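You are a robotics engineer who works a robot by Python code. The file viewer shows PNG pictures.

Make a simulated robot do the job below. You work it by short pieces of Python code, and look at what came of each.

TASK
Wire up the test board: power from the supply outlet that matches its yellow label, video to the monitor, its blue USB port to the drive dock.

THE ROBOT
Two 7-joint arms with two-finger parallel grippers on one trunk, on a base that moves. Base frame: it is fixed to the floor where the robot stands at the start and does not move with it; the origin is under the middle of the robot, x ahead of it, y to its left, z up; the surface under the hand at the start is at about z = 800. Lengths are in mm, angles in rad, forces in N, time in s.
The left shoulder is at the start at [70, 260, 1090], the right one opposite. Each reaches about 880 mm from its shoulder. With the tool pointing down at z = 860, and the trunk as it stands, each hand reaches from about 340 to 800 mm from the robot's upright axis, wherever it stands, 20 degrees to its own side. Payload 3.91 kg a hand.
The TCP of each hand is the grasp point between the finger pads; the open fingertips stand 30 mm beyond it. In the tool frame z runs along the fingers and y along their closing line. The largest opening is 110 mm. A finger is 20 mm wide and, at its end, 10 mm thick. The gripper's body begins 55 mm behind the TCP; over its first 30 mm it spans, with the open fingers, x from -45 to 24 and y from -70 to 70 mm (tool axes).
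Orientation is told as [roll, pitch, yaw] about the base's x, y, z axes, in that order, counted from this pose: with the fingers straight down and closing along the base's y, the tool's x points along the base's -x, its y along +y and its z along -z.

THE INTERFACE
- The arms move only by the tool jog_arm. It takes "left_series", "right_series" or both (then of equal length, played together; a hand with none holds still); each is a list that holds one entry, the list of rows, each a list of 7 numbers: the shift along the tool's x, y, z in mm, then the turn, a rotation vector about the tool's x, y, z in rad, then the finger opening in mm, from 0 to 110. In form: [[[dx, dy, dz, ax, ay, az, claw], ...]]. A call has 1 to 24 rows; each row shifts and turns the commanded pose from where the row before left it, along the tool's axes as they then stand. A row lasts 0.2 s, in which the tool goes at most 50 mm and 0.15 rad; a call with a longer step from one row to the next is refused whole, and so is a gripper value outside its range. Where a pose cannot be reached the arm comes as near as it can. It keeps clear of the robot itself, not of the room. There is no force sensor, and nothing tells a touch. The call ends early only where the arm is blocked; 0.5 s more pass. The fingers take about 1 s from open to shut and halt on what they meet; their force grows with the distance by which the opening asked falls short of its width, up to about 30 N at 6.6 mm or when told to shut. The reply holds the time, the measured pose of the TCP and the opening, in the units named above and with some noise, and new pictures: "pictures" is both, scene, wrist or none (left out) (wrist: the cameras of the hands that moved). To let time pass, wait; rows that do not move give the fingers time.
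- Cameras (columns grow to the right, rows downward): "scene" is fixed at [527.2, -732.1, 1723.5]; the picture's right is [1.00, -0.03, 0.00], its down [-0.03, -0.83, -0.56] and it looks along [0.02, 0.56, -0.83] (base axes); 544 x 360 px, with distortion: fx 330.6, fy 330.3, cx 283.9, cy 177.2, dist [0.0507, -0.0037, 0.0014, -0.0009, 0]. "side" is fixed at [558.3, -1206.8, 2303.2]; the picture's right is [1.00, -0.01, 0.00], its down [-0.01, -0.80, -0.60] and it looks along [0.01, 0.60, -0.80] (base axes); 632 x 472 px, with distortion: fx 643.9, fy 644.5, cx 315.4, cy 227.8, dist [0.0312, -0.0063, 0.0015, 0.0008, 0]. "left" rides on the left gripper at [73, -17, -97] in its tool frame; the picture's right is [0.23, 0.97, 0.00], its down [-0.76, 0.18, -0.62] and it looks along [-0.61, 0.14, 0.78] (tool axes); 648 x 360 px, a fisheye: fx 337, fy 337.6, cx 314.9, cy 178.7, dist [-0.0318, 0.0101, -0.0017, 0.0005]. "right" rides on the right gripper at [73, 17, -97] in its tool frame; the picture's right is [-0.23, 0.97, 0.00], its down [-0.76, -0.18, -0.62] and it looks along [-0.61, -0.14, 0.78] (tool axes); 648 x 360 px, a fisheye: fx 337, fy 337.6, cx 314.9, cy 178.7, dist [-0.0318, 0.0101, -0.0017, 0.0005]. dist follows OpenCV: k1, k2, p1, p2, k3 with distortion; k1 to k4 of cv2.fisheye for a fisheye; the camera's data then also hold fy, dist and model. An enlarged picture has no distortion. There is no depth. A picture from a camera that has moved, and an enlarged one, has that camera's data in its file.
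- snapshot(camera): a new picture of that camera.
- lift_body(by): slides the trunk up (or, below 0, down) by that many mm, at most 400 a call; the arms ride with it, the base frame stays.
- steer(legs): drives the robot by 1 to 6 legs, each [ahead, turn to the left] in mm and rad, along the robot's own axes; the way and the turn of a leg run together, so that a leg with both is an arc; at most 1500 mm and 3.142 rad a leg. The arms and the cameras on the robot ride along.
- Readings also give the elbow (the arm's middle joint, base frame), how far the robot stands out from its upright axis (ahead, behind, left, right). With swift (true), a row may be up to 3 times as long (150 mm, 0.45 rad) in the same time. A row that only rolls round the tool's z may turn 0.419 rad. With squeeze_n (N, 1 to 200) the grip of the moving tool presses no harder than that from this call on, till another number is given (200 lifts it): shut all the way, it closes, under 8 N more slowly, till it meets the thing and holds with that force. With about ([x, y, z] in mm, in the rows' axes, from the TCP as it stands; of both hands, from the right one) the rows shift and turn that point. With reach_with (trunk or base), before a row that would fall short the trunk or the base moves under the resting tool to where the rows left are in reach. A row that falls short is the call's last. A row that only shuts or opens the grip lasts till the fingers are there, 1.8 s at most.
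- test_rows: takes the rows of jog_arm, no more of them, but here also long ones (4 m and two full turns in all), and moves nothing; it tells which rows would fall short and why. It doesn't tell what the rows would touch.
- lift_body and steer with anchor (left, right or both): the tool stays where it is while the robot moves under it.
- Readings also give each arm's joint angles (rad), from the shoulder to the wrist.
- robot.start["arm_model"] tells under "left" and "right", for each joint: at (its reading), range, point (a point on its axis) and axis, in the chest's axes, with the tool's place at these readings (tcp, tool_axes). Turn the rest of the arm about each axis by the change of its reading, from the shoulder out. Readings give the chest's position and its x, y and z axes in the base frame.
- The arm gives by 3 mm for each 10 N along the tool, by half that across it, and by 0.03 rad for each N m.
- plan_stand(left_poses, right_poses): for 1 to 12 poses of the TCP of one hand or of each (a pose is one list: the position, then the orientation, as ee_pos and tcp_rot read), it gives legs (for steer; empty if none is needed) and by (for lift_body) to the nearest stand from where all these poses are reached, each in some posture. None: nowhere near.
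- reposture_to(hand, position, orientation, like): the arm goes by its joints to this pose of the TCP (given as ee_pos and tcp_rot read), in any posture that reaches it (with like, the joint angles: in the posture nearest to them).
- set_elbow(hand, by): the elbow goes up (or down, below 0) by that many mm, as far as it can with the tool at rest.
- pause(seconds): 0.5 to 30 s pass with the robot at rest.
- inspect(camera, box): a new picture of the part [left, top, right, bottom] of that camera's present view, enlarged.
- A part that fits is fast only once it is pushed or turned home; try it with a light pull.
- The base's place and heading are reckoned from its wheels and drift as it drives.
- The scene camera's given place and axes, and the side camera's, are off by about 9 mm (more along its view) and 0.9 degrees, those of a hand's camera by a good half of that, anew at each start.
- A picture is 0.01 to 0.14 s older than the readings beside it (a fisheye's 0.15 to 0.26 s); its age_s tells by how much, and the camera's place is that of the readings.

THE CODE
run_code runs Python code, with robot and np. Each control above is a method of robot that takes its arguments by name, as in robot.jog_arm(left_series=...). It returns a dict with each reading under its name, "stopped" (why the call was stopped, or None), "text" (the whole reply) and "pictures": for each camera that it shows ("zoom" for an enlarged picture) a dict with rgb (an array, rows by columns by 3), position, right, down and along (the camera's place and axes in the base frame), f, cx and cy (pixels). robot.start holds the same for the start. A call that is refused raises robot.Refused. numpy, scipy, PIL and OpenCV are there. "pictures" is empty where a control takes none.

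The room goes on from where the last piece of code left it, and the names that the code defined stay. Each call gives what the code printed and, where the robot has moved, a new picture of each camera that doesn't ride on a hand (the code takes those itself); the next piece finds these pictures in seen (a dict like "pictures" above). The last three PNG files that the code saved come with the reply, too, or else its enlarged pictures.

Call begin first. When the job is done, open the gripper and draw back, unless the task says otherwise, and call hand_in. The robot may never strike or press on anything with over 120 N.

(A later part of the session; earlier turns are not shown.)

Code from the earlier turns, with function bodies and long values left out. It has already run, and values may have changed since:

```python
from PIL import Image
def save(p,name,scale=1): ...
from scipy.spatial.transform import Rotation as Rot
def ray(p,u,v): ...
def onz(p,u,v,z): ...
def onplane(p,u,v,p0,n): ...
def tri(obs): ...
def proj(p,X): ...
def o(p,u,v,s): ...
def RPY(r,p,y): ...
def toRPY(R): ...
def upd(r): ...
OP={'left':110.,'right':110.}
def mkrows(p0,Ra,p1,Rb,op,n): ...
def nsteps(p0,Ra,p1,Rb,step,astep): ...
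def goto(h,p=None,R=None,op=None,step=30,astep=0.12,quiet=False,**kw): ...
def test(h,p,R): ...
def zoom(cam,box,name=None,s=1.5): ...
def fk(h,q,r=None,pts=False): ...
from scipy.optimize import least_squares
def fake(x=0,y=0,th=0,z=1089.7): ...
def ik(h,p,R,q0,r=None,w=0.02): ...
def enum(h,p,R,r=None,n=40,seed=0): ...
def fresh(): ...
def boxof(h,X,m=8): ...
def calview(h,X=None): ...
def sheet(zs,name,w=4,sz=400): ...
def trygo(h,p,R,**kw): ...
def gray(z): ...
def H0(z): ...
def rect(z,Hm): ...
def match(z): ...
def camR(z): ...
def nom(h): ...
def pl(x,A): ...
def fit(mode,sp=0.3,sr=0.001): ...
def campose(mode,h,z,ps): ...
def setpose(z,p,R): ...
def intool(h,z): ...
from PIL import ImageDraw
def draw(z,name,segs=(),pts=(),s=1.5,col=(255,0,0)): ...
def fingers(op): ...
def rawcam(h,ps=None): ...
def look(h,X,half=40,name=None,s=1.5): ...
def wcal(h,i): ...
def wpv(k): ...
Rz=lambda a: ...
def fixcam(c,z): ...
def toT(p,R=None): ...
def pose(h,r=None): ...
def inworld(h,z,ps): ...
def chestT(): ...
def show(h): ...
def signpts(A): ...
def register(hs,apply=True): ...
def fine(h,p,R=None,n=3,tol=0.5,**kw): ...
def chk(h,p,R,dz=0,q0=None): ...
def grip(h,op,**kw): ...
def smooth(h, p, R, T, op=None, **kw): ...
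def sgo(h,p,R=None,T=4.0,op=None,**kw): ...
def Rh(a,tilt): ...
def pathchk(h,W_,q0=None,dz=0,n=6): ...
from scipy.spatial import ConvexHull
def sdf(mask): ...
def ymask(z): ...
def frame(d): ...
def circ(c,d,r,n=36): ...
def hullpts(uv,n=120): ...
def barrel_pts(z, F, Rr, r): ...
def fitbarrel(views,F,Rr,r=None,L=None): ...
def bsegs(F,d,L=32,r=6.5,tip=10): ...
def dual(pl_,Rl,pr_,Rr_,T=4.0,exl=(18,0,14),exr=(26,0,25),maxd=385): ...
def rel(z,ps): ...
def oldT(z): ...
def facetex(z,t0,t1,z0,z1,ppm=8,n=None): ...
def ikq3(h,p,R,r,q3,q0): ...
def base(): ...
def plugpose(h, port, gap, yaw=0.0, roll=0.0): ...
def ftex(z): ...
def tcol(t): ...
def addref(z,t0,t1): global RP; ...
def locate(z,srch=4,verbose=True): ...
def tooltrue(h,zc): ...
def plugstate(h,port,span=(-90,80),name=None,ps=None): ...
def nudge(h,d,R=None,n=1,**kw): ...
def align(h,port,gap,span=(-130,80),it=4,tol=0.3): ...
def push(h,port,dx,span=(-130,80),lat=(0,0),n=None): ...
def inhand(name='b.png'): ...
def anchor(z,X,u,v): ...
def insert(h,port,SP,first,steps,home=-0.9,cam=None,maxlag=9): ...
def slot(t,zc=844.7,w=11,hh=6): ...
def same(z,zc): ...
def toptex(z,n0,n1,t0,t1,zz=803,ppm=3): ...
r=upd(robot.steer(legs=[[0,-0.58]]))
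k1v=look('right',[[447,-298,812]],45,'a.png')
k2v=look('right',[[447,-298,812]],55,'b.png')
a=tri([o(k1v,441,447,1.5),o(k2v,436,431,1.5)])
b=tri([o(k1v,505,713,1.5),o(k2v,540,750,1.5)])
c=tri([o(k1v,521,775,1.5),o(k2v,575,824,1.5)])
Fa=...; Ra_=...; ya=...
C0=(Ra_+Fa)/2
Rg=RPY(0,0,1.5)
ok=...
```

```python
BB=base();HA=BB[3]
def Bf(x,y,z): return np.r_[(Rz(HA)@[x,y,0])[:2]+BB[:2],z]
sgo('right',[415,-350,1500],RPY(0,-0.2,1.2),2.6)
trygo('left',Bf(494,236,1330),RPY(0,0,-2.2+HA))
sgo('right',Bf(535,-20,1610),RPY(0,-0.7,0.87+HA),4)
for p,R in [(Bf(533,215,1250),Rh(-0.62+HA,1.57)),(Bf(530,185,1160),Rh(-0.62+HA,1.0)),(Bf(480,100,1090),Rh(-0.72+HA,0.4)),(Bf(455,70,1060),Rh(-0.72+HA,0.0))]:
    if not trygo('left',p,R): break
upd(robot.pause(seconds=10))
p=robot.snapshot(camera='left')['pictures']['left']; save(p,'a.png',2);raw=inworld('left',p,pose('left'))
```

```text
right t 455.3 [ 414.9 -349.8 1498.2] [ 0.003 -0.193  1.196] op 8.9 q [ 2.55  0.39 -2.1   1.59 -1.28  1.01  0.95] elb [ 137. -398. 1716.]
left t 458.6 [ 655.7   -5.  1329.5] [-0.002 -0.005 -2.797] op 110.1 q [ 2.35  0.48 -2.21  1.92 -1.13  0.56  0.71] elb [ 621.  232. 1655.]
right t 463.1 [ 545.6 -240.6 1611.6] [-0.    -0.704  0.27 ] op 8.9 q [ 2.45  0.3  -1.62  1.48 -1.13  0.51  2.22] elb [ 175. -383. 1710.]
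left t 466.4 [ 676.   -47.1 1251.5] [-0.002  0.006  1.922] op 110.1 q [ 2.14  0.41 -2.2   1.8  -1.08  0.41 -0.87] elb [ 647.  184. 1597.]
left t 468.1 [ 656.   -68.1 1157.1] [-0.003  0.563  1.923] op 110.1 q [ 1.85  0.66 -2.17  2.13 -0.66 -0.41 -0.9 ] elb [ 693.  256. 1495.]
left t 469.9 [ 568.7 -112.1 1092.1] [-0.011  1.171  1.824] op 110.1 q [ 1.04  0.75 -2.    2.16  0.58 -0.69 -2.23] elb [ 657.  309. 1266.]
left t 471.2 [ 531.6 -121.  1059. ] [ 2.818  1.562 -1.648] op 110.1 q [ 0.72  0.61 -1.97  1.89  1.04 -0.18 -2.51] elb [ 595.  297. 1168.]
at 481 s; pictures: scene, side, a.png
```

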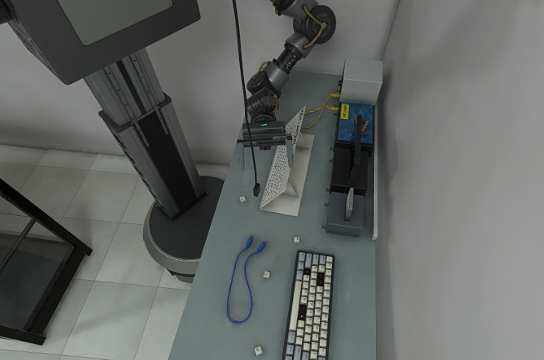

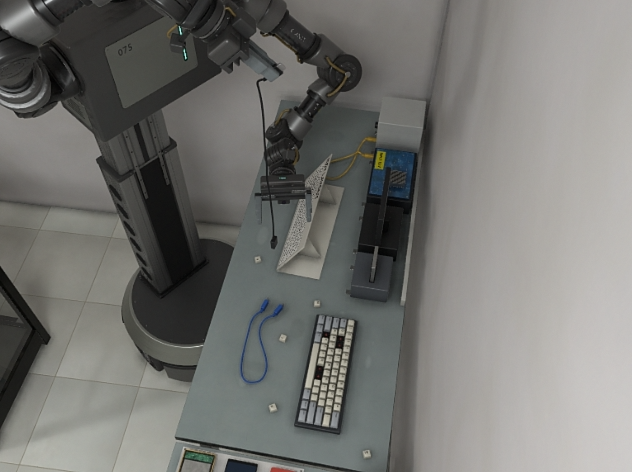

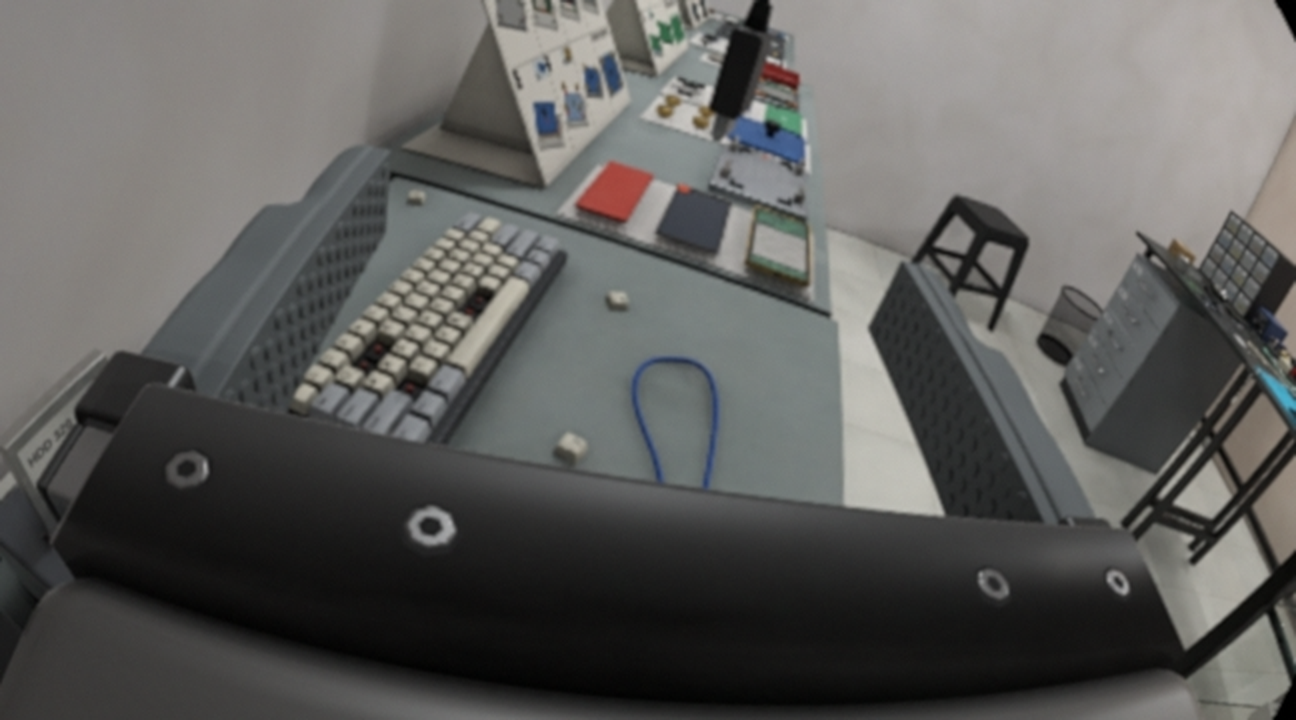

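```python
B0,e=tri([o(raw,740,72,2),(fixcam('scene',seen['scene']),256.5,190)]);print(B0,e)
def hv(a): return np.array([np.cos(a),np.sin(a),0])
a1=-0.72+HA
trygo('left',B0-hv(a1)*80,Rh(a1,0.0));upd(robot.pause(seconds=2))
v1=look('left',[B0],50,'a.png')
a2=a1-0.45
trygo('left',B0-hv(a2)*80,Rh(a2,0.0));fresh()
v2=look('left',[B0],50,'b.png')
```

```text
[ 535.326 -234.819 1082.271] [1.63, 1.63]
left t 485.2 [ 516.7 -159.  1084. ] [0.587 1.567 2.42 ] op 110.1 q [ 0.73  0.53 -1.92  1.94  1.02 -0.31 -2.58] elb [ 595.  267. 1163.]
left t 488.5 [ 550.2 -157.  1082.3] [0.239 1.566 1.609] op 110.1 q [ 1.01  0.64 -2.04  1.74  0.65  0.16 -2.14] elb [ 651.  276. 1241.]
at 489 s; pictures: scene, side, a.png, b.png
```

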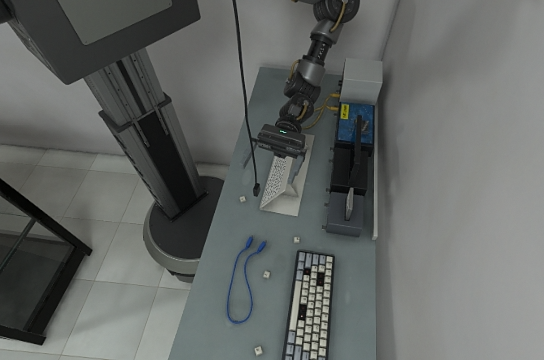

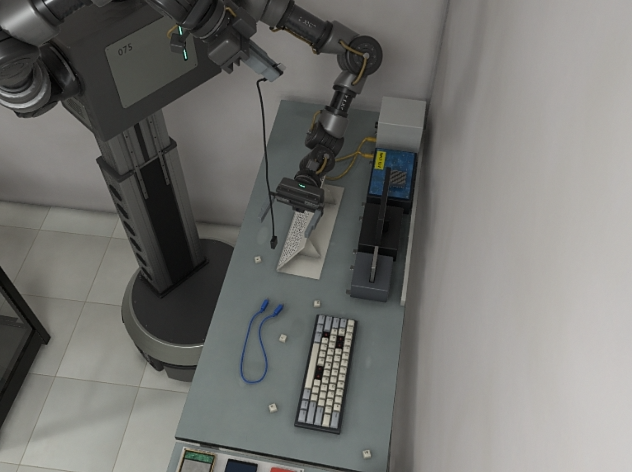

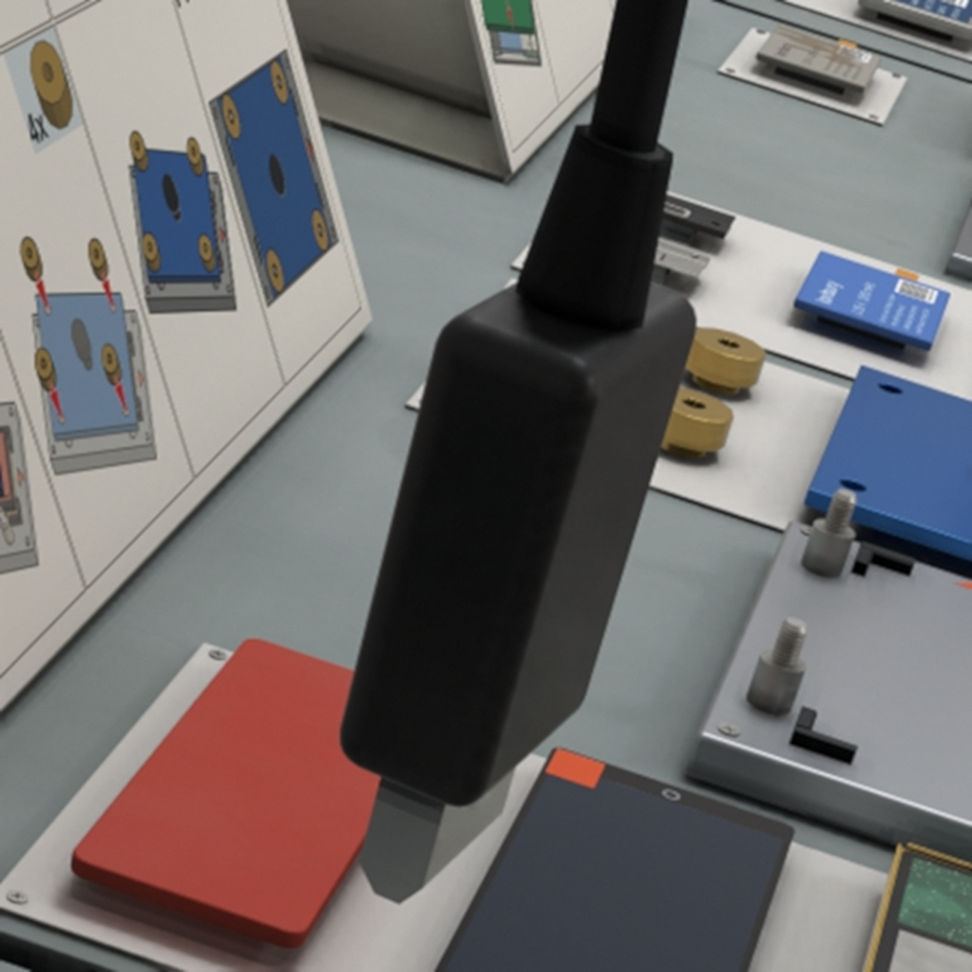

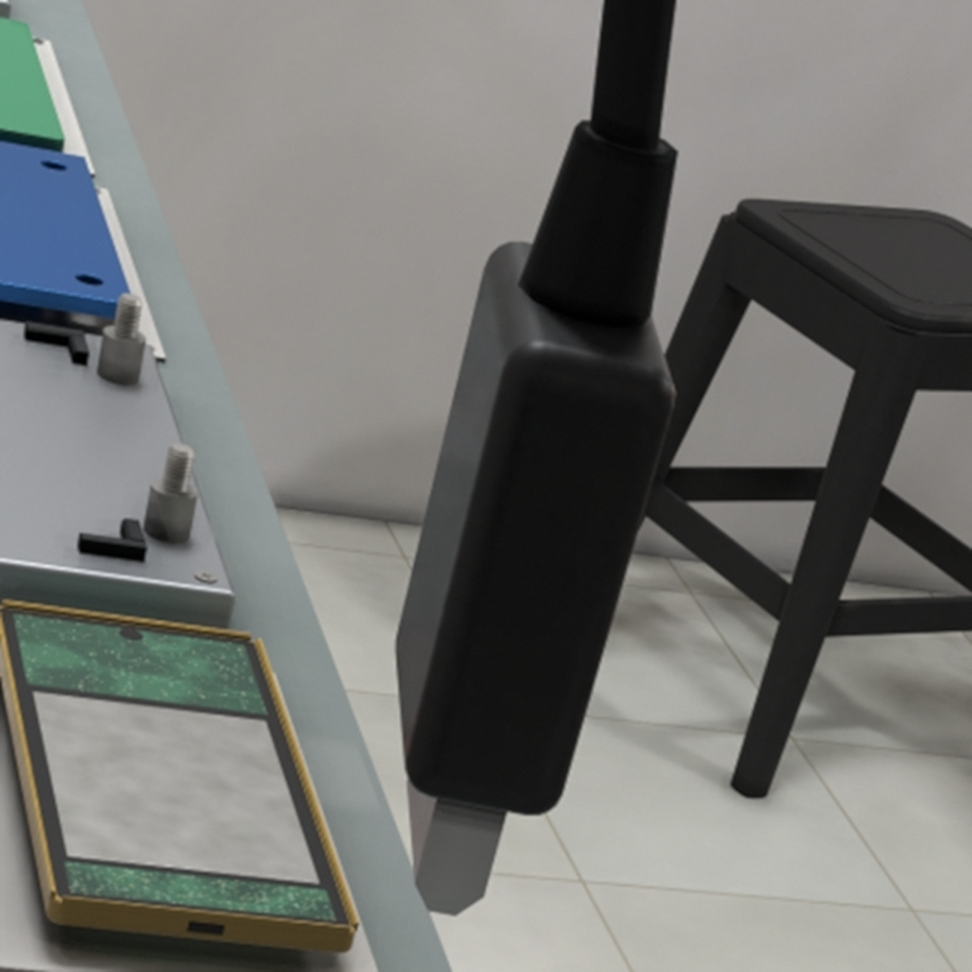

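```python
_g=np.random.RandomState(0).randn(400,3);_g/=np.linalg.norm(_g,axis=1)[:,None]
def bodycloud(L,Wd,Th,rho=1.5):
    return np.vstack([np.array([-L/2+a*(L/2-rho),b*(Wd/2-rho),c*(Th/2-rho)])+rho*_g[(_g*[a,b,c]>-0.15).all(1)] for a in (1,-1) for b in (1,-1) for c in (1,-1)])
def tonguecloud(Lt,w,th,ch=1.5):
    return np.array([[x,b*(w/2-k),c*(th/2-k)] for x,k in ((0,0),(Lt-ch,0),(Lt,ch)) for b in (1,-1) for c in (1,-1)])
def reliefcloud(L,Lr=10,r0=4.2,r1=3.0):
    t=np.linspace(0,2*np.pi,24,endpoint=False);return np.vstack([np.c_[np.full(24,x),r*np.cos(t),r*np.sin(t)] for x,r in ((-L,r0),(-L-Lr,r1))])
def hulld(uv,pts):
    eq=ConvexHull(uv).equations;return (pts@eq[:,:2].T+eq[:,2]).max(1)
def clouds(D): return {'b':bodycloud(*D[:3]),'t':tonguecloud(*D[3:6]),'r':reliefcloud(D[0])}
def fitbox(obs,F,Rp,D,freeD=False,prior=None,s=1.5):
    # obs: (camera, part, clicked outline pixels); Rp columns: pointing, wide, thin
    def f(x):
        Dd=np.array(D)+(x[6:12] if freeD else 0);R=Rot.from_rotvec(x[3:6]).as_matrix()@Rp;C=clouds(Dd);out=[]
        for z,part,pts in obs:
            out.append(hulld(proj(z,C[part]@R.T+F+x[:3]),(np.array(pts,float)+0.5)/s-0.5)*np.linalg.norm(F-z['position'])/z['f']/0.1)
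        out.append(x[:3]/10);out.append(x[3:6]/0.5);out.append(x[6:12]/2)
        if prior: out.append(prior(F+x[:3],R))
        return np.concatenate(out)
    so=least_squares(f,np.zeros(12),x_scale=[1,1,1,.05,.05,.05]+[1]*6,diff_step=None,loss='soft_l1');x=so.x
    R=Rot.from_rotvec(x[3:6]).as_matrix()@Rp;Dd=np.array(D)+(x[6:12] if freeD else 0);n=sum(len(a[2]) for a in obs)
    print('F',(F+x[:3]).round(2),'dir',R[:,0],'wide',R[:,1],'D',Dd.round(2),'rms mm',(np.sqrt(np.mean(so.fun[:n]**2))*0.1).round(3));return F+x[:3],R,Dd
def drawbox(z,name,F,R,D,s=1.5,extra=()):
    im=Image.fromarray(z['rgb']);im=im.resize((int(im.width*s),int(im.height*s)),Image.LANCZOS);d=ImageDraw.Draw(im)
    for k,C in clouds(D).items():
        uv=(proj(z,C@R.T+F)+0.5)*s-0.5;h=uv[ConvexHull(uv).vertices];d.line([tuple(a) for a in np.vstack([h,h[:1]])],fill=(255,0,0) if k!='t' else (0,255,0))
    for sg in extra: d.line([tuple(a) for a in (proj(z,sg)+0.5)*s-0.5],fill=(255,255,0))
    im.save(name)
def Rhang(w): e1=np.array([0,0,-1.]);e2=hv(w);return np.stack([e1,e2,np.cross(e1,e2)],1)
obs=[(v1,'b',[(437,347),(400,503),(341,745),(358,765),(455,805),(480,797),(540,742),(585,703),(650,480),(695,320),(680,293),(500,291),(455,316)]),
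(v2,'b',[(503,244),(485,268),(440,463),(397,650),(408,770),(425,792),(530,814),(560,797),(612,620),(675,400),(656,330)]),
(v1,'t',[(362,855),(374,890),(400,902),(424,880),(503,812),(372,815)]),(v2,'t',[(416,885),(430,910),(455,914),(484,900),(498,845)])]
Fk,Rk,DK=fitbox(obs,B0+[0,0,-14],Rhang(-1.6),[28,20,10,10,14,4.6],True)
drawbox(v1,'a.png',Fk,Rk,DK);drawbox(v2,'b.png',Fk,Rk,DK);wk=np.arctan2(Rk[1,1],Rk[0,1]);print('wide dir',wk,'approach',a1)
```

```text
F [ 532.18 -232.41 1069.4 ] dir [ 0.001  0.008 -1.   ] wide [-0.148 -0.989 -0.008] D [27.87 20.84  9.62  9.34 15.33  4.2 ] rms mm 0.254
wide dir -1.7194008012165154 approach -1.3159332302397084
at 489 s; pictures: a.png, b.png
```

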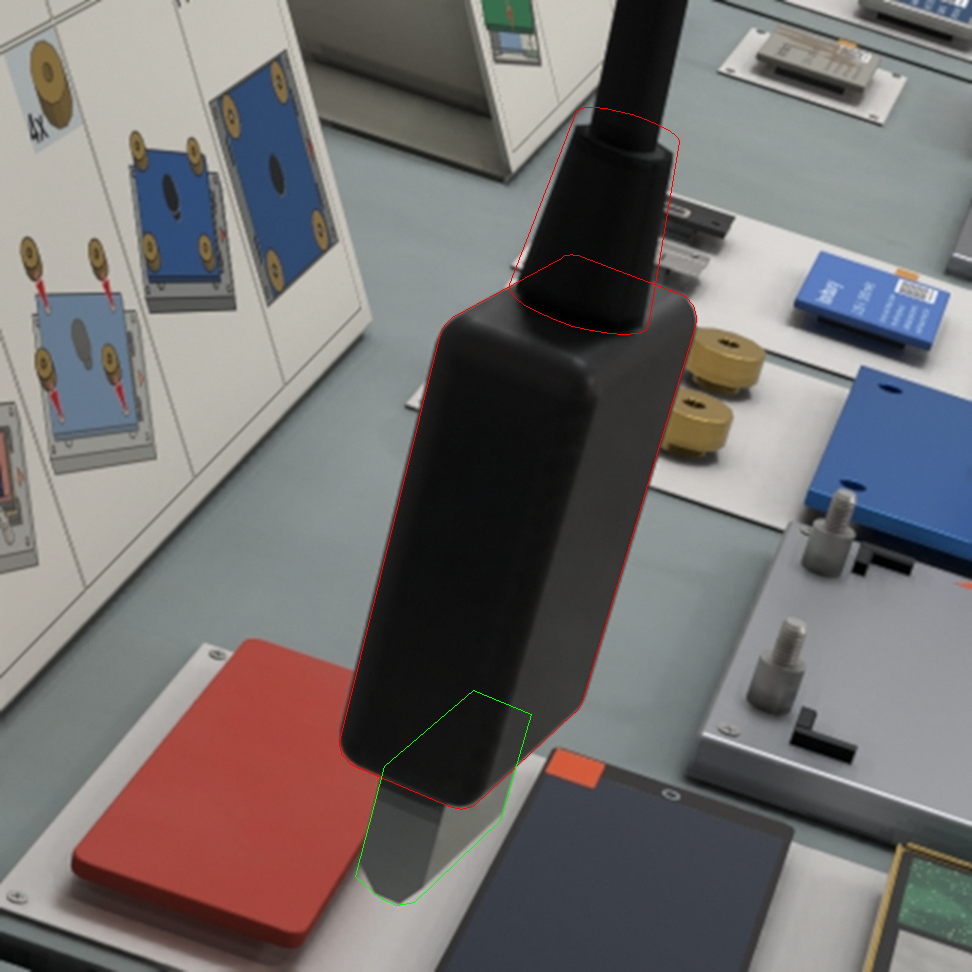

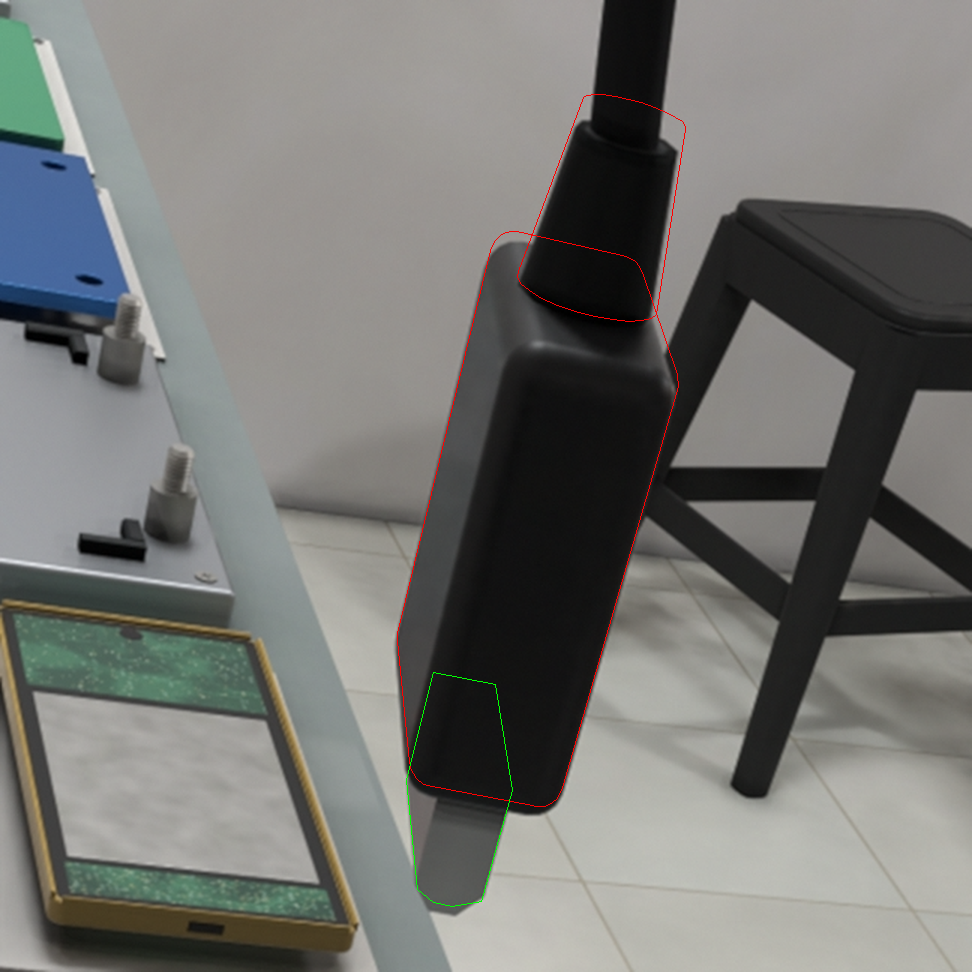

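```python
DK=np.array([28,20.3,9.9,9.2,14.2,4.5])
a1=-1.5
trygo('left',B0-hv(a1)*125+[0,0,-25],Rh(a1,0.0))
pr,Rr_=pose('right');ex=pr+Rr_@[23,0,26]
Rn=RPY(0,-0.35,0.27+1.8);pn=ex+[0,0,-30]-Rn@[23,0,26];print(pn)
ok=sgo('right',(pr+pn)/2,RPY(0,-0.5,1.17),3.2)
if ok: ok=sgo('right',pn,Rn,3.2)
upd(robot.pause(seconds=15))
p=robot.snapshot(camera='left')['pictures']['left']; save(p,'a.png',2);raw=inworld('left',p,pose('left'))
```

```text
left t 493.9 [ 523.6 -113.  1054.7] [-0.977  1.569  0.666] op 110.1 q [ 0.79  0.67 -2.03  1.87  0.9  -0.04 -2.4 ] elb [ 615.  307. 1193.]
[ 538.822 -230.426 1578.204]
right t 497.3 [ 540.8 -236.7 1594.2] [-0.002 -0.504  1.168] op 8.9 q [ 2.51  0.06 -2.09  1.05 -0.98  1.36  1.22] elb [ 224. -309. 1722.]
right t 500.8 [ 540.2 -229.2 1580.3] [ 0.005 -0.351  2.068] op 8.9 q [ 2.5  -0.16 -2.54  0.86 -0.26  1.85  0.82] elb [ 273. -249. 1707.]
at 516 s; pictures: scene, side, a.png
```

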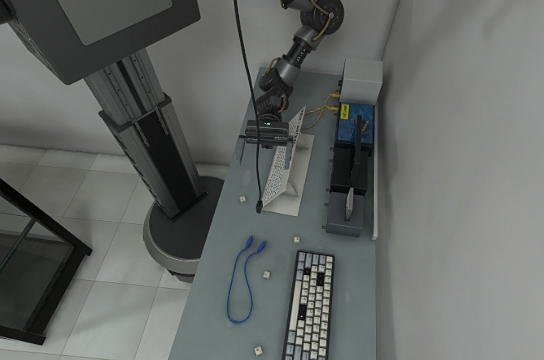

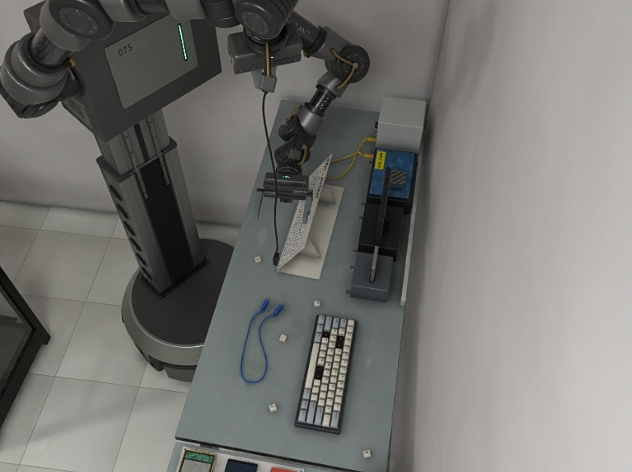

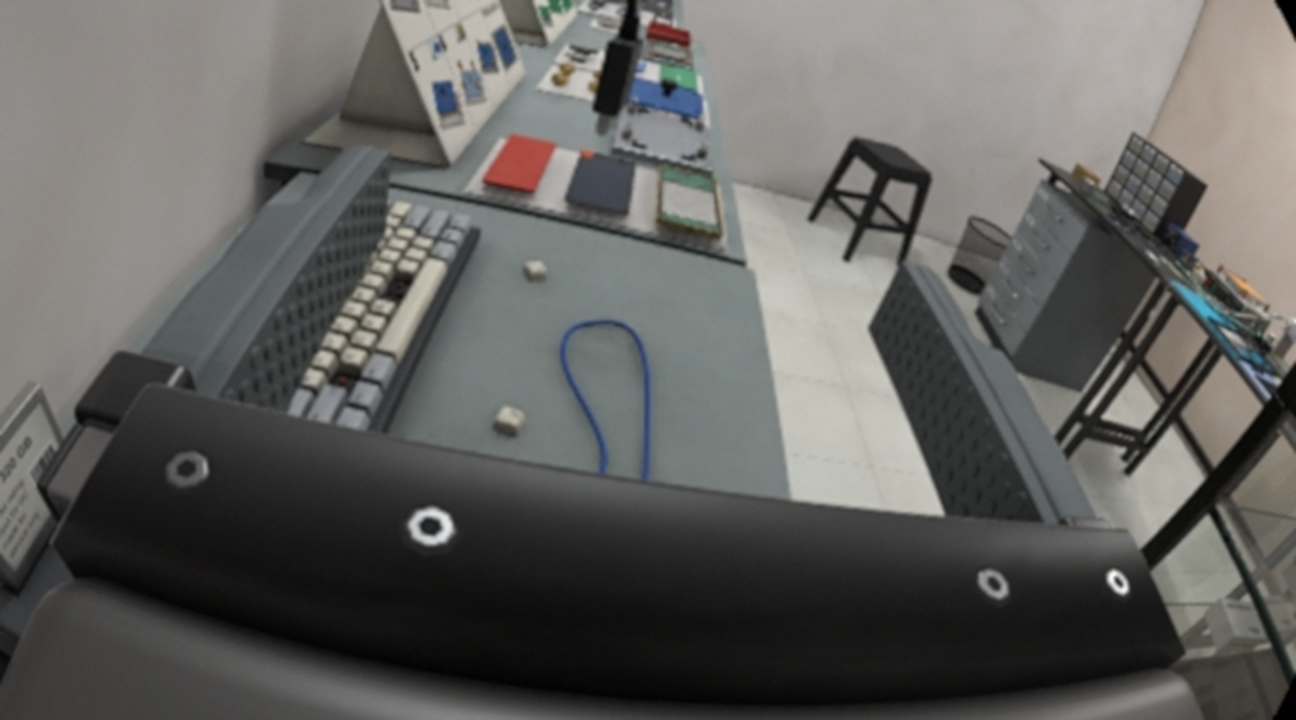

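```python
B0,e=tri([o(raw,617,77,2),(fixcam('scene',seen['scene']),259.5,207)]);print(B0,e)
trygo('left',B0-hv(a1)*80,Rh(a1,0.0));upd(robot.pause(seconds=1))
v1=look('left',[B0],50,'a.png')
zs=[]
for i in range(4):
    upd(robot.pause(seconds=1.0));zs.append(look('left',[B0],50))
sheet(zs,'b.png',4,300)
```

```text
[ 545.675 -263.109 1055.202] [2.42, 2.42]
left t 516.9 [ 542.2 -181.2 1056.5] [-1.215  1.568  0.43 ] op 110.1 q [ 0.85  0.54 -1.97  1.72  0.82 -0.1  -2.28] elb [ 617.  254. 1190.]
at 522 s; pictures: scene, side, a.png, b.png
```

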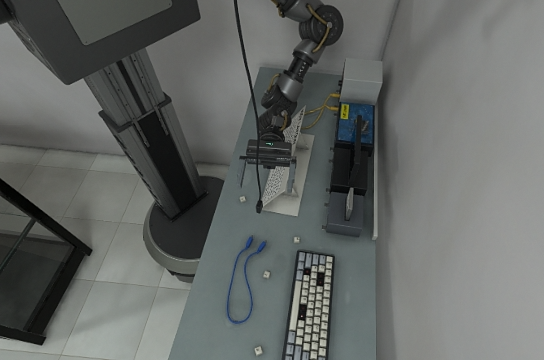

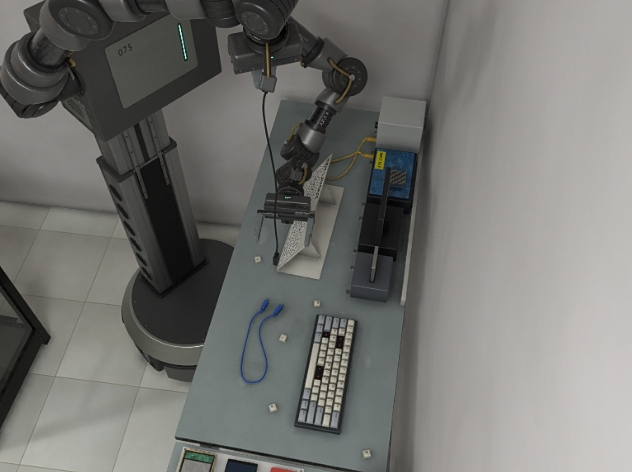

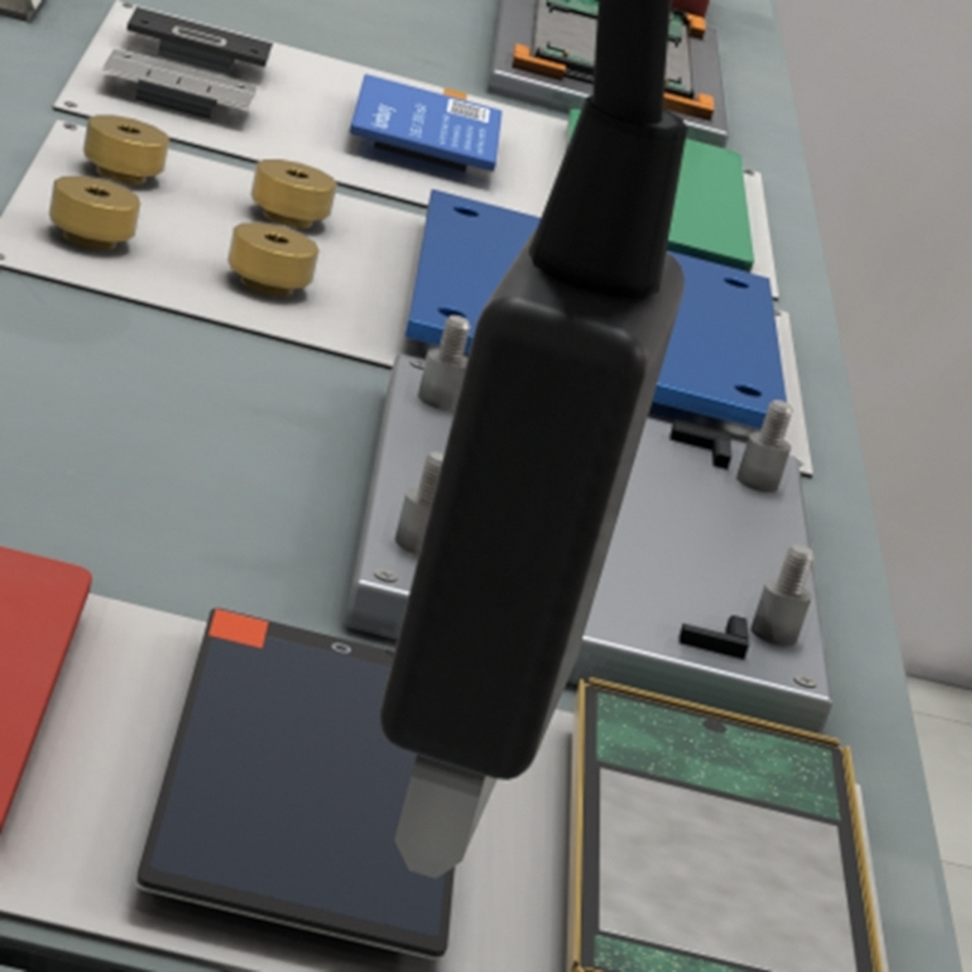

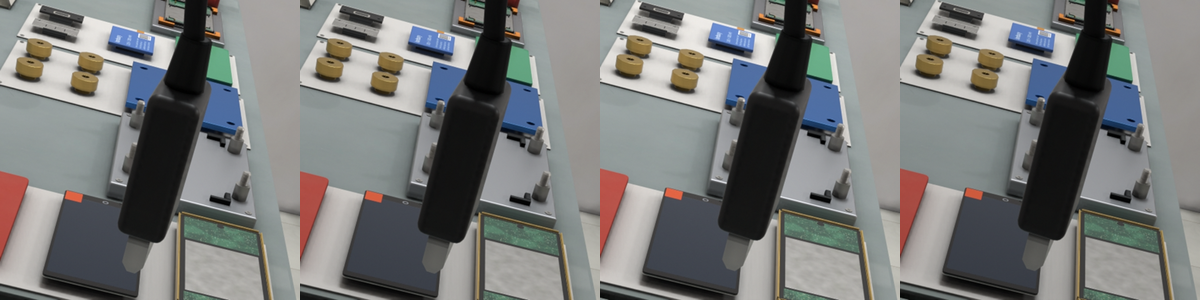

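```python
obs=[(v1,'b',[(476,335),(432,520),(381,715),(394,742),(505,779),(528,762),(580,645),(630,470),(683,275),(668,254),(500,290)]),(v1,'t',[(395,840),(408,868),(438,877),(460,860),(405,795)])]
plumb=lambda F,R:(R[:2,0])/0.005
Fk,Rk,_=fitbox(obs,B0+[0,0,-14],Rhang(-1.7),DK,prior=plumb);wk=np.arctan2(Rk[1,1],Rk[0,1]);print(wk)
def arcrows(h,C,a_from,a_to,rad,tilt=0.0,n=None,z=None):
    n=n or max(2,int(abs(a_to-a_from)/0.1)+1);rows=[];p0,Ra=pose(h);s=np.linspace(0,1,n+1)[1:]
    for k in s:
        a=a_from+(a_to-a_from)*k;R=Rh(a,tilt);p=C-R[:,2]*rad;rows+=mkrows(p0,Ra,p,R,OP[h],1);p0,Ra=p,R
    return rows
Gk=Fk+[0,0,17]
for a in (-2.5,-2.3,-1.1,-0.95,-0.8):
    print(a,robot.test_rows(left_series=[arcrows('left',Gk,-1.5,a,24)])['text'])
```

```text
F [ 542.45 -261.43 1043.63] dir [ 0.002  0.002 -1.   ] wide [-0.139 -0.99  -0.002] D [28.  20.3  9.9  9.2 14.2  4.5] rms mm 0.173
-1.7104035821871735
-2.5 every row is in reach
-2.3 every row is in reach
-1.1 every row is in reach
-0.95 every row is in reach
-0.8 every row is in reach
at 522 s; pictures: scene, side
```

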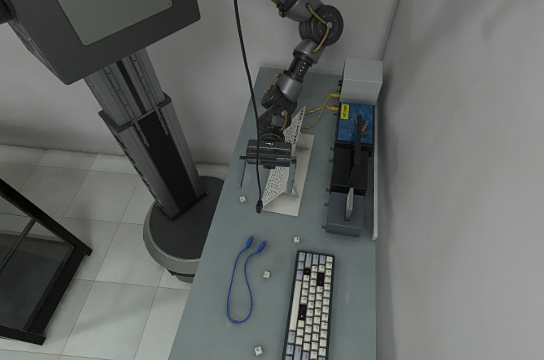

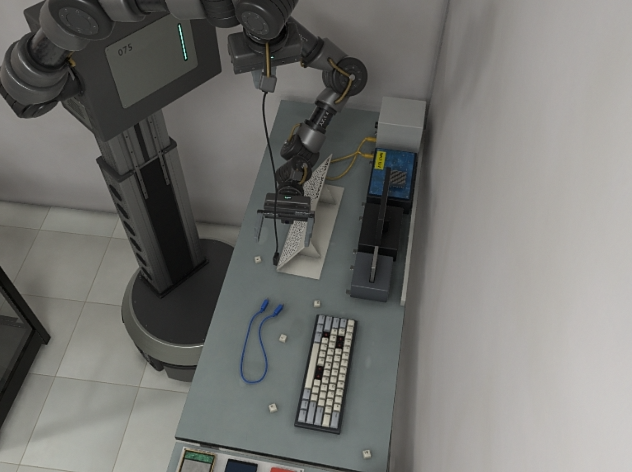

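```python
def arc(h,C,a_from,a_to,rad,tilt=0.0,n=None):
    rows=arcrows(h,C,a_from,a_to,rad,tilt,n);t=robot.test_rows(**{h+'_series':[rows]})['text']
    if 'every' not in t: print(t);return False
    upd(robot.jog_arm(**{h+'_series':[rows]}));show(h);return True
def jaw(h,ops):
    OP[h]=ops[-1];upd(robot.jog_arm(**{h+'_series':[[[0,0,0,0,0,0,float(v)] for v in ops]]}))
trygo('left',Gk-hv(wk)*55,Rh(wk,0),op=50)
fine('left',Gk-hv(wk)*22,Rh(wk,0),step=12,n=2,tol=0.8)
jaw('left',[40,30,22,17,13,10,6.5,6.5,6.5]);show('left')
look('left',[Gk],60,'a.png')
if arc('left',Gk,wk,-0.68,22,n=16):
    fine('left',Gk-hv(-0.68)*22,Rh(-0.68,0),n=1)
    upd(robot.pause(seconds=1));jaw('left',[10,10,13,13,17,22,30,45,60]);upd(robot.pause(seconds=3))
    v1=look('left',[Gk],60,'b.png')
```

```text
left t 523.0 [ 549.1 -207.  1060.8] [ 3.117  1.566 -1.734] op 50.1 q [ 0.95  0.51 -1.98  1.58  0.68  0.12 -2.11] elb [ 633.  232. 1214.]
left t 524.7 [ 544.8 -240.8 1060.9] [0.787 1.566 2.219] op 50.1 q [ 0.96  0.44 -1.95  1.52  0.64  0.09 -2.09] elb [ 629.  202. 1208.]
left t 527.9 [ 546.2 -239.8 1061.4] [-0.41   1.565  1.021] op 9.2 q [ 0.96  0.44 -1.95  1.52  0.64  0.09 -2.09] elb [ 627.  202. 1209.]
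left t 531.7 [ 524.6 -247.7 1062.1] [ 1.099  1.569 -2.726] op 9.2 q [ 0.46 -0.03 -1.59  1.41  1.42 -0.45 -2.95] elb [ 434.  123. 1083.]
left t 532.9 [ 527.5 -248.1 1059.9] [ 1.496  1.568 -2.33 ] op 9.2 q [ 0.44 -0.03 -1.55  1.41  1.39 -0.42 -2.95] elb [ 431.  129. 1082.]
at 540 s; pictures: scene, side, a.png, b.png
```

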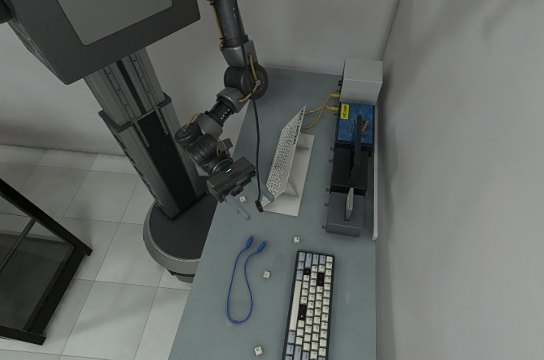

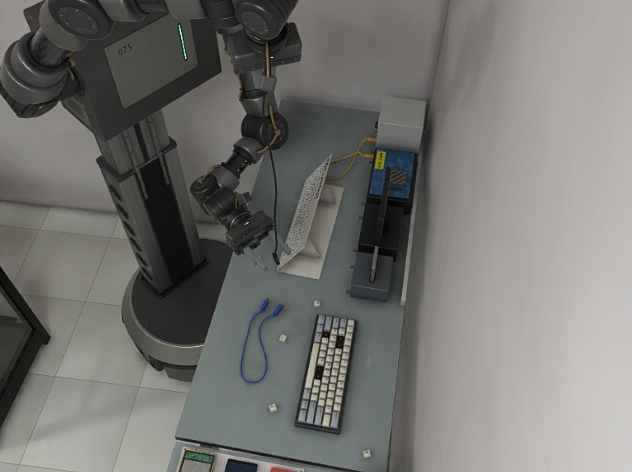

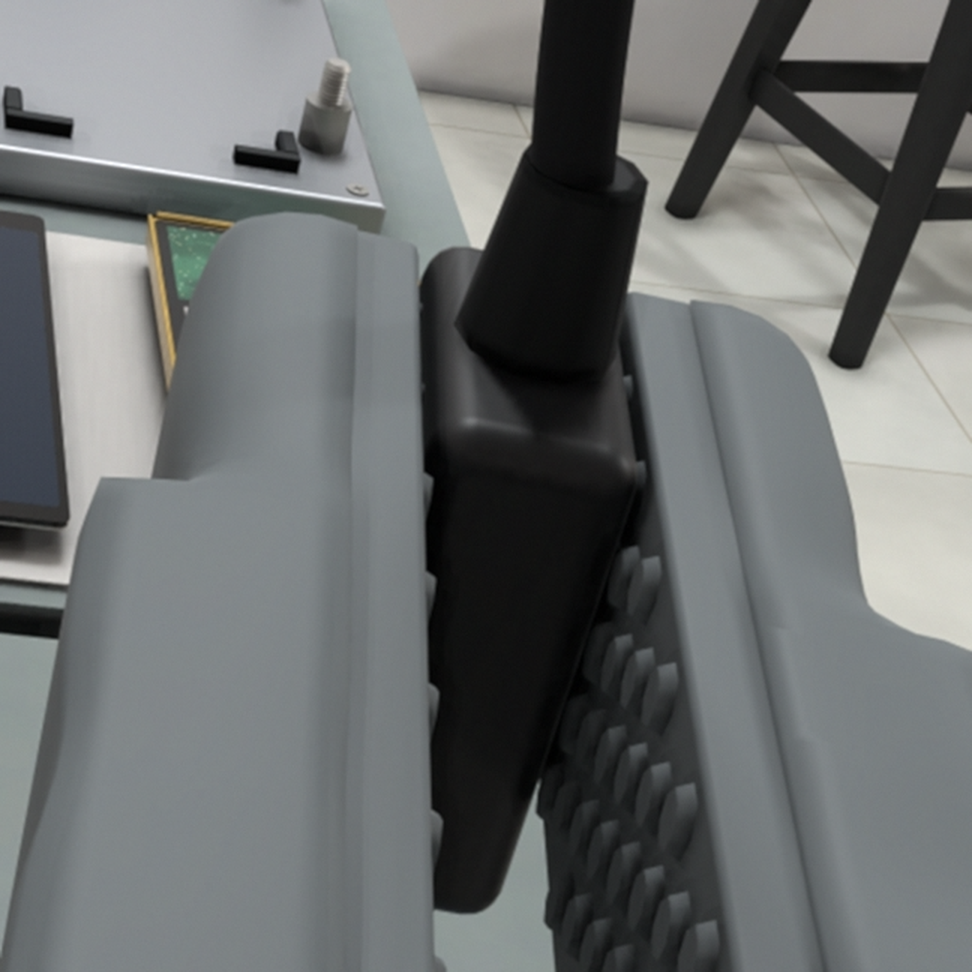

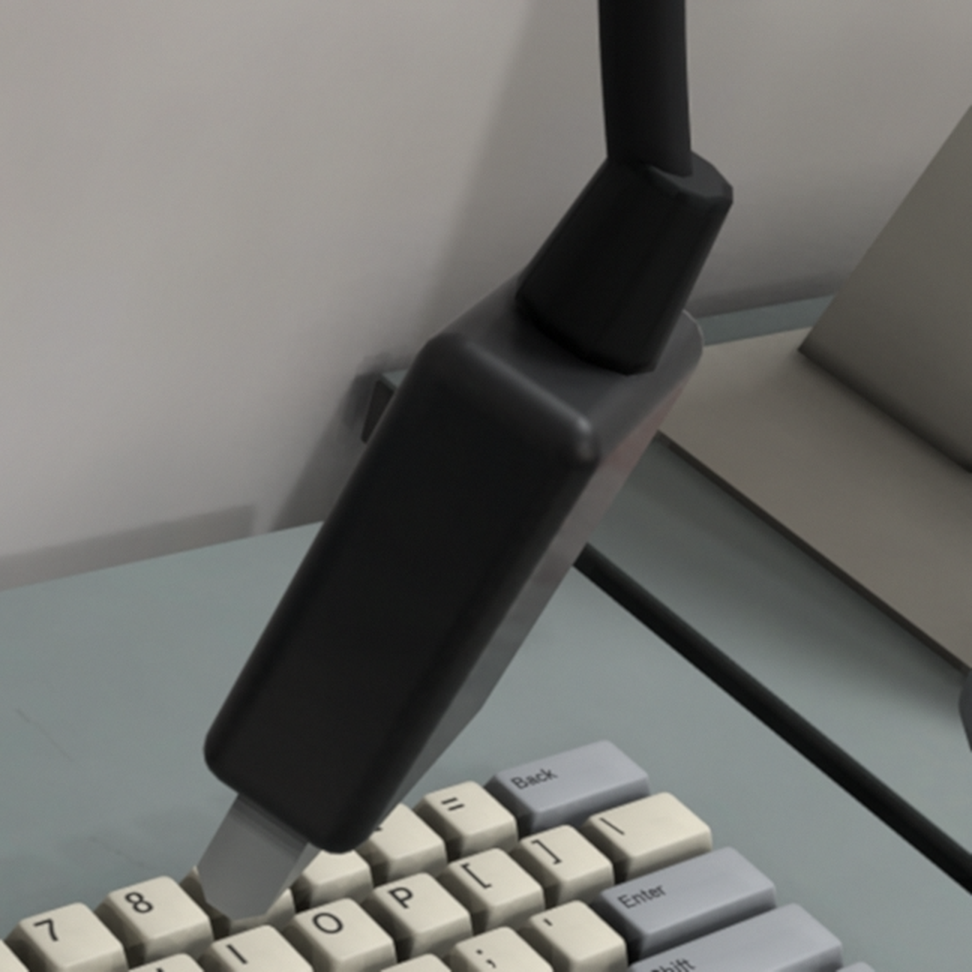

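```python
trygo('left',Gk-hv(-0.68)*85,Rh(-0.68,0),op=110,step=15)
upd(robot.pause(seconds=12))
v1=look('left',[Gk],50,'a.png')
arc('left',Gk,-0.68,-2.1,85,n=20);upd(robot.pause(seconds=3))
v2=look('left',[Gk],50,'b.png')
```

```text
[ 476.353 -207.979 1060.634] left hand would fall short: row 1, 2 (row 1: joint 5, 7 at its end (1 is at the shoulder); short by 6.0 mm and 0.0 rad; another posture of the arm reaches the last pose; with reach_with the robot looks for a place from which the rows are in reach)
left hand would fall short: row 1 (row 1: joint 5, 7 at its end (1 is at the shoulder); short by 28.0 mm and 0.035 rad; another posture of the arm reaches the last pose; with reach_with the robot looks for a place from which the rows are in reach)
at 555 s; pictures: scene, side, a.png, b.png
```

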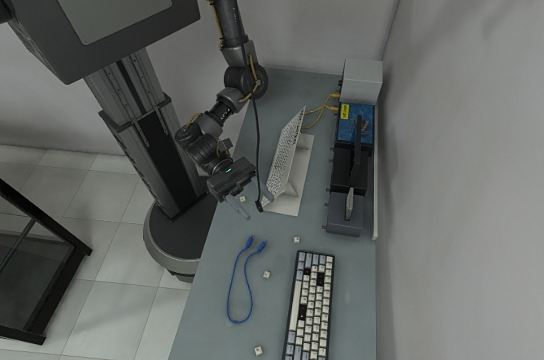

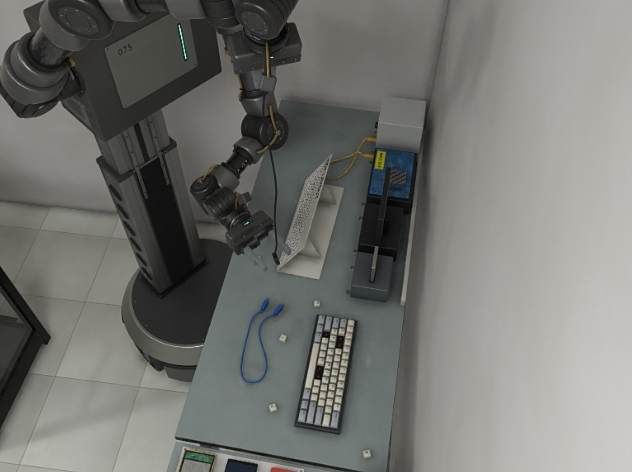

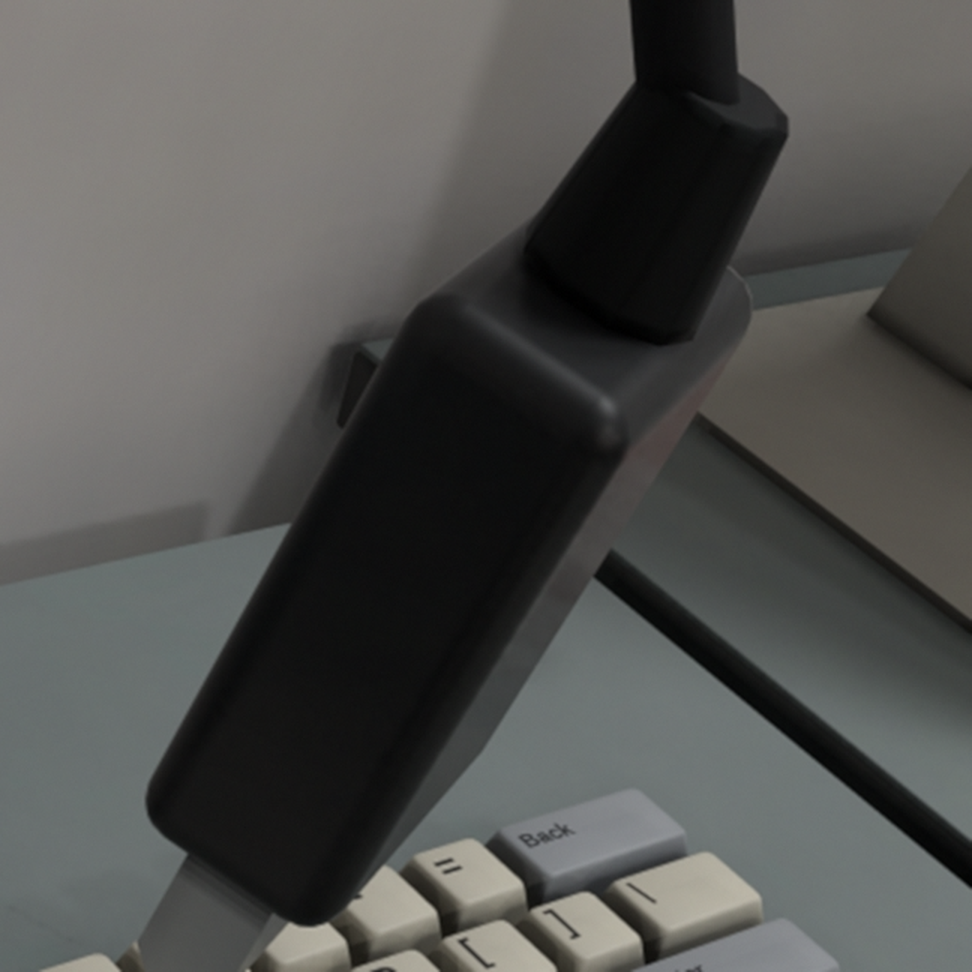

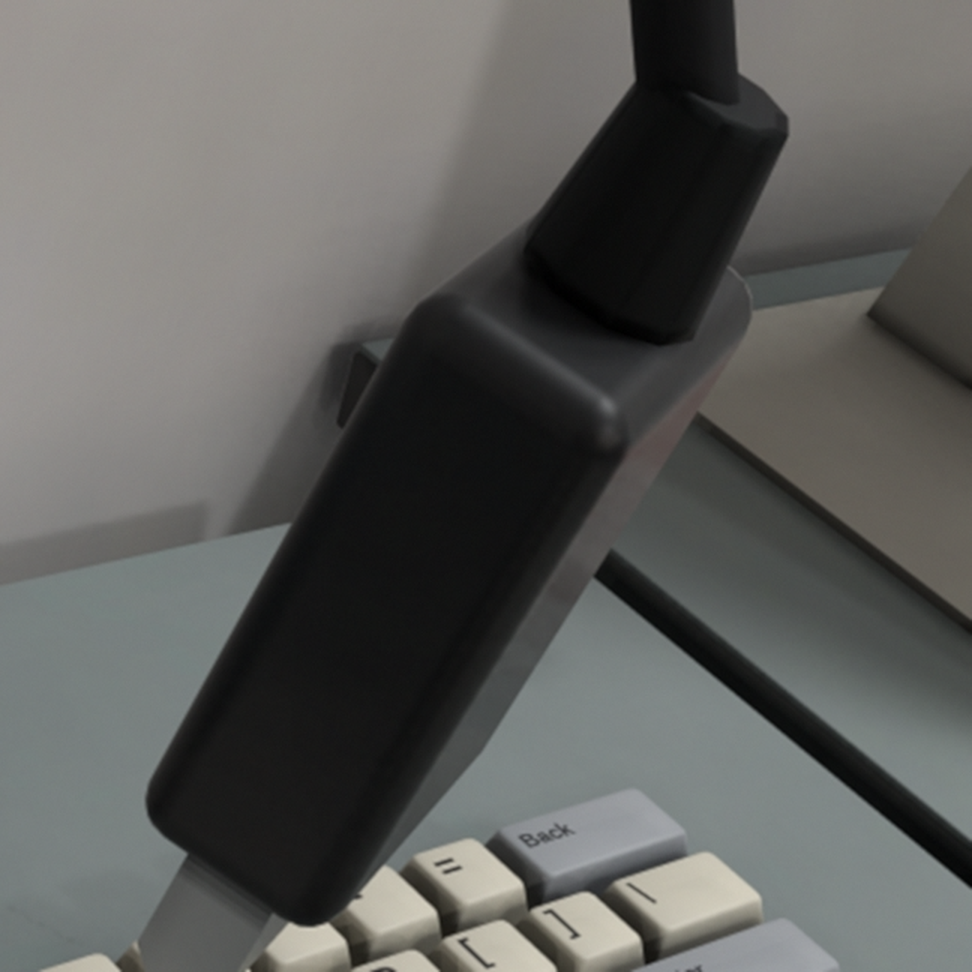

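```python
obs=[(v2,'b',[(408,318),(280,555),(146,798),(160,832),(305,925),(335,912),(420,822),(484,746),(620,520),(750,320),(735,270),(440,290),(500,245)])]
Fk2,Rk2,_=fitbox(obs,Fk,Rhang(-0.85),DK);print(np.arctan2(Rk2[1,1],Rk2[0,1]));drawbox(v2,'a.png',Fk2,Rk2,DK)
print(pose('left')[1])
jaw('left',[70,80,95,110,110])
arc('left',Gk,-0.68,-1.3,22,n=10)
trygo('left',Gk-hv(-1.5)*80,Rh(-1.5,0),step=15)
arc('left',Gk,-1.5,-2.1,80,n=10);upd(robot.pause(seconds=2))
v3=look('left',[Gk],55,'b.png')
```

```text
F [ 545.67 -258.99 1044.47] dir [ 0.171  0.137 -0.976] wide [ 0.471 -0.881 -0.041] D [28.  20.3  9.9  9.2 14.2  4.5] rms mm 0.119
-1.080153292028422
[[ 0.004 -0.625  0.781]
 [ 0.    -0.781 -0.625]
 [ 1.     0.003 -0.003]]
left t 559.3 [ 537.1 -241.3 1060.4] [-1.378  1.568  0.463] op 109.8 q [ 0.66  0.37 -1.66  1.65  0.76 -0.26 -2.48] elb [ 562.  218. 1136.]
left t 560.6 [ 536.4 -182.2 1059.5] [-0.67   1.567  0.971] op 109.8 q [ 0.71  0.57 -1.72  1.76  0.64 -0.07 -2.38] elb [ 596.  277. 1164.]
left t 563.2 [ 584.1 -190.  1060.3] [-2.928  1.567 -1.886] op 109.8 q [ 0.97  0.53 -1.78  1.31  0.3   0.73 -2.06] elb [ 640.  231. 1226.]
at 565 s; pictures: scene, side, a.png, b.png
```

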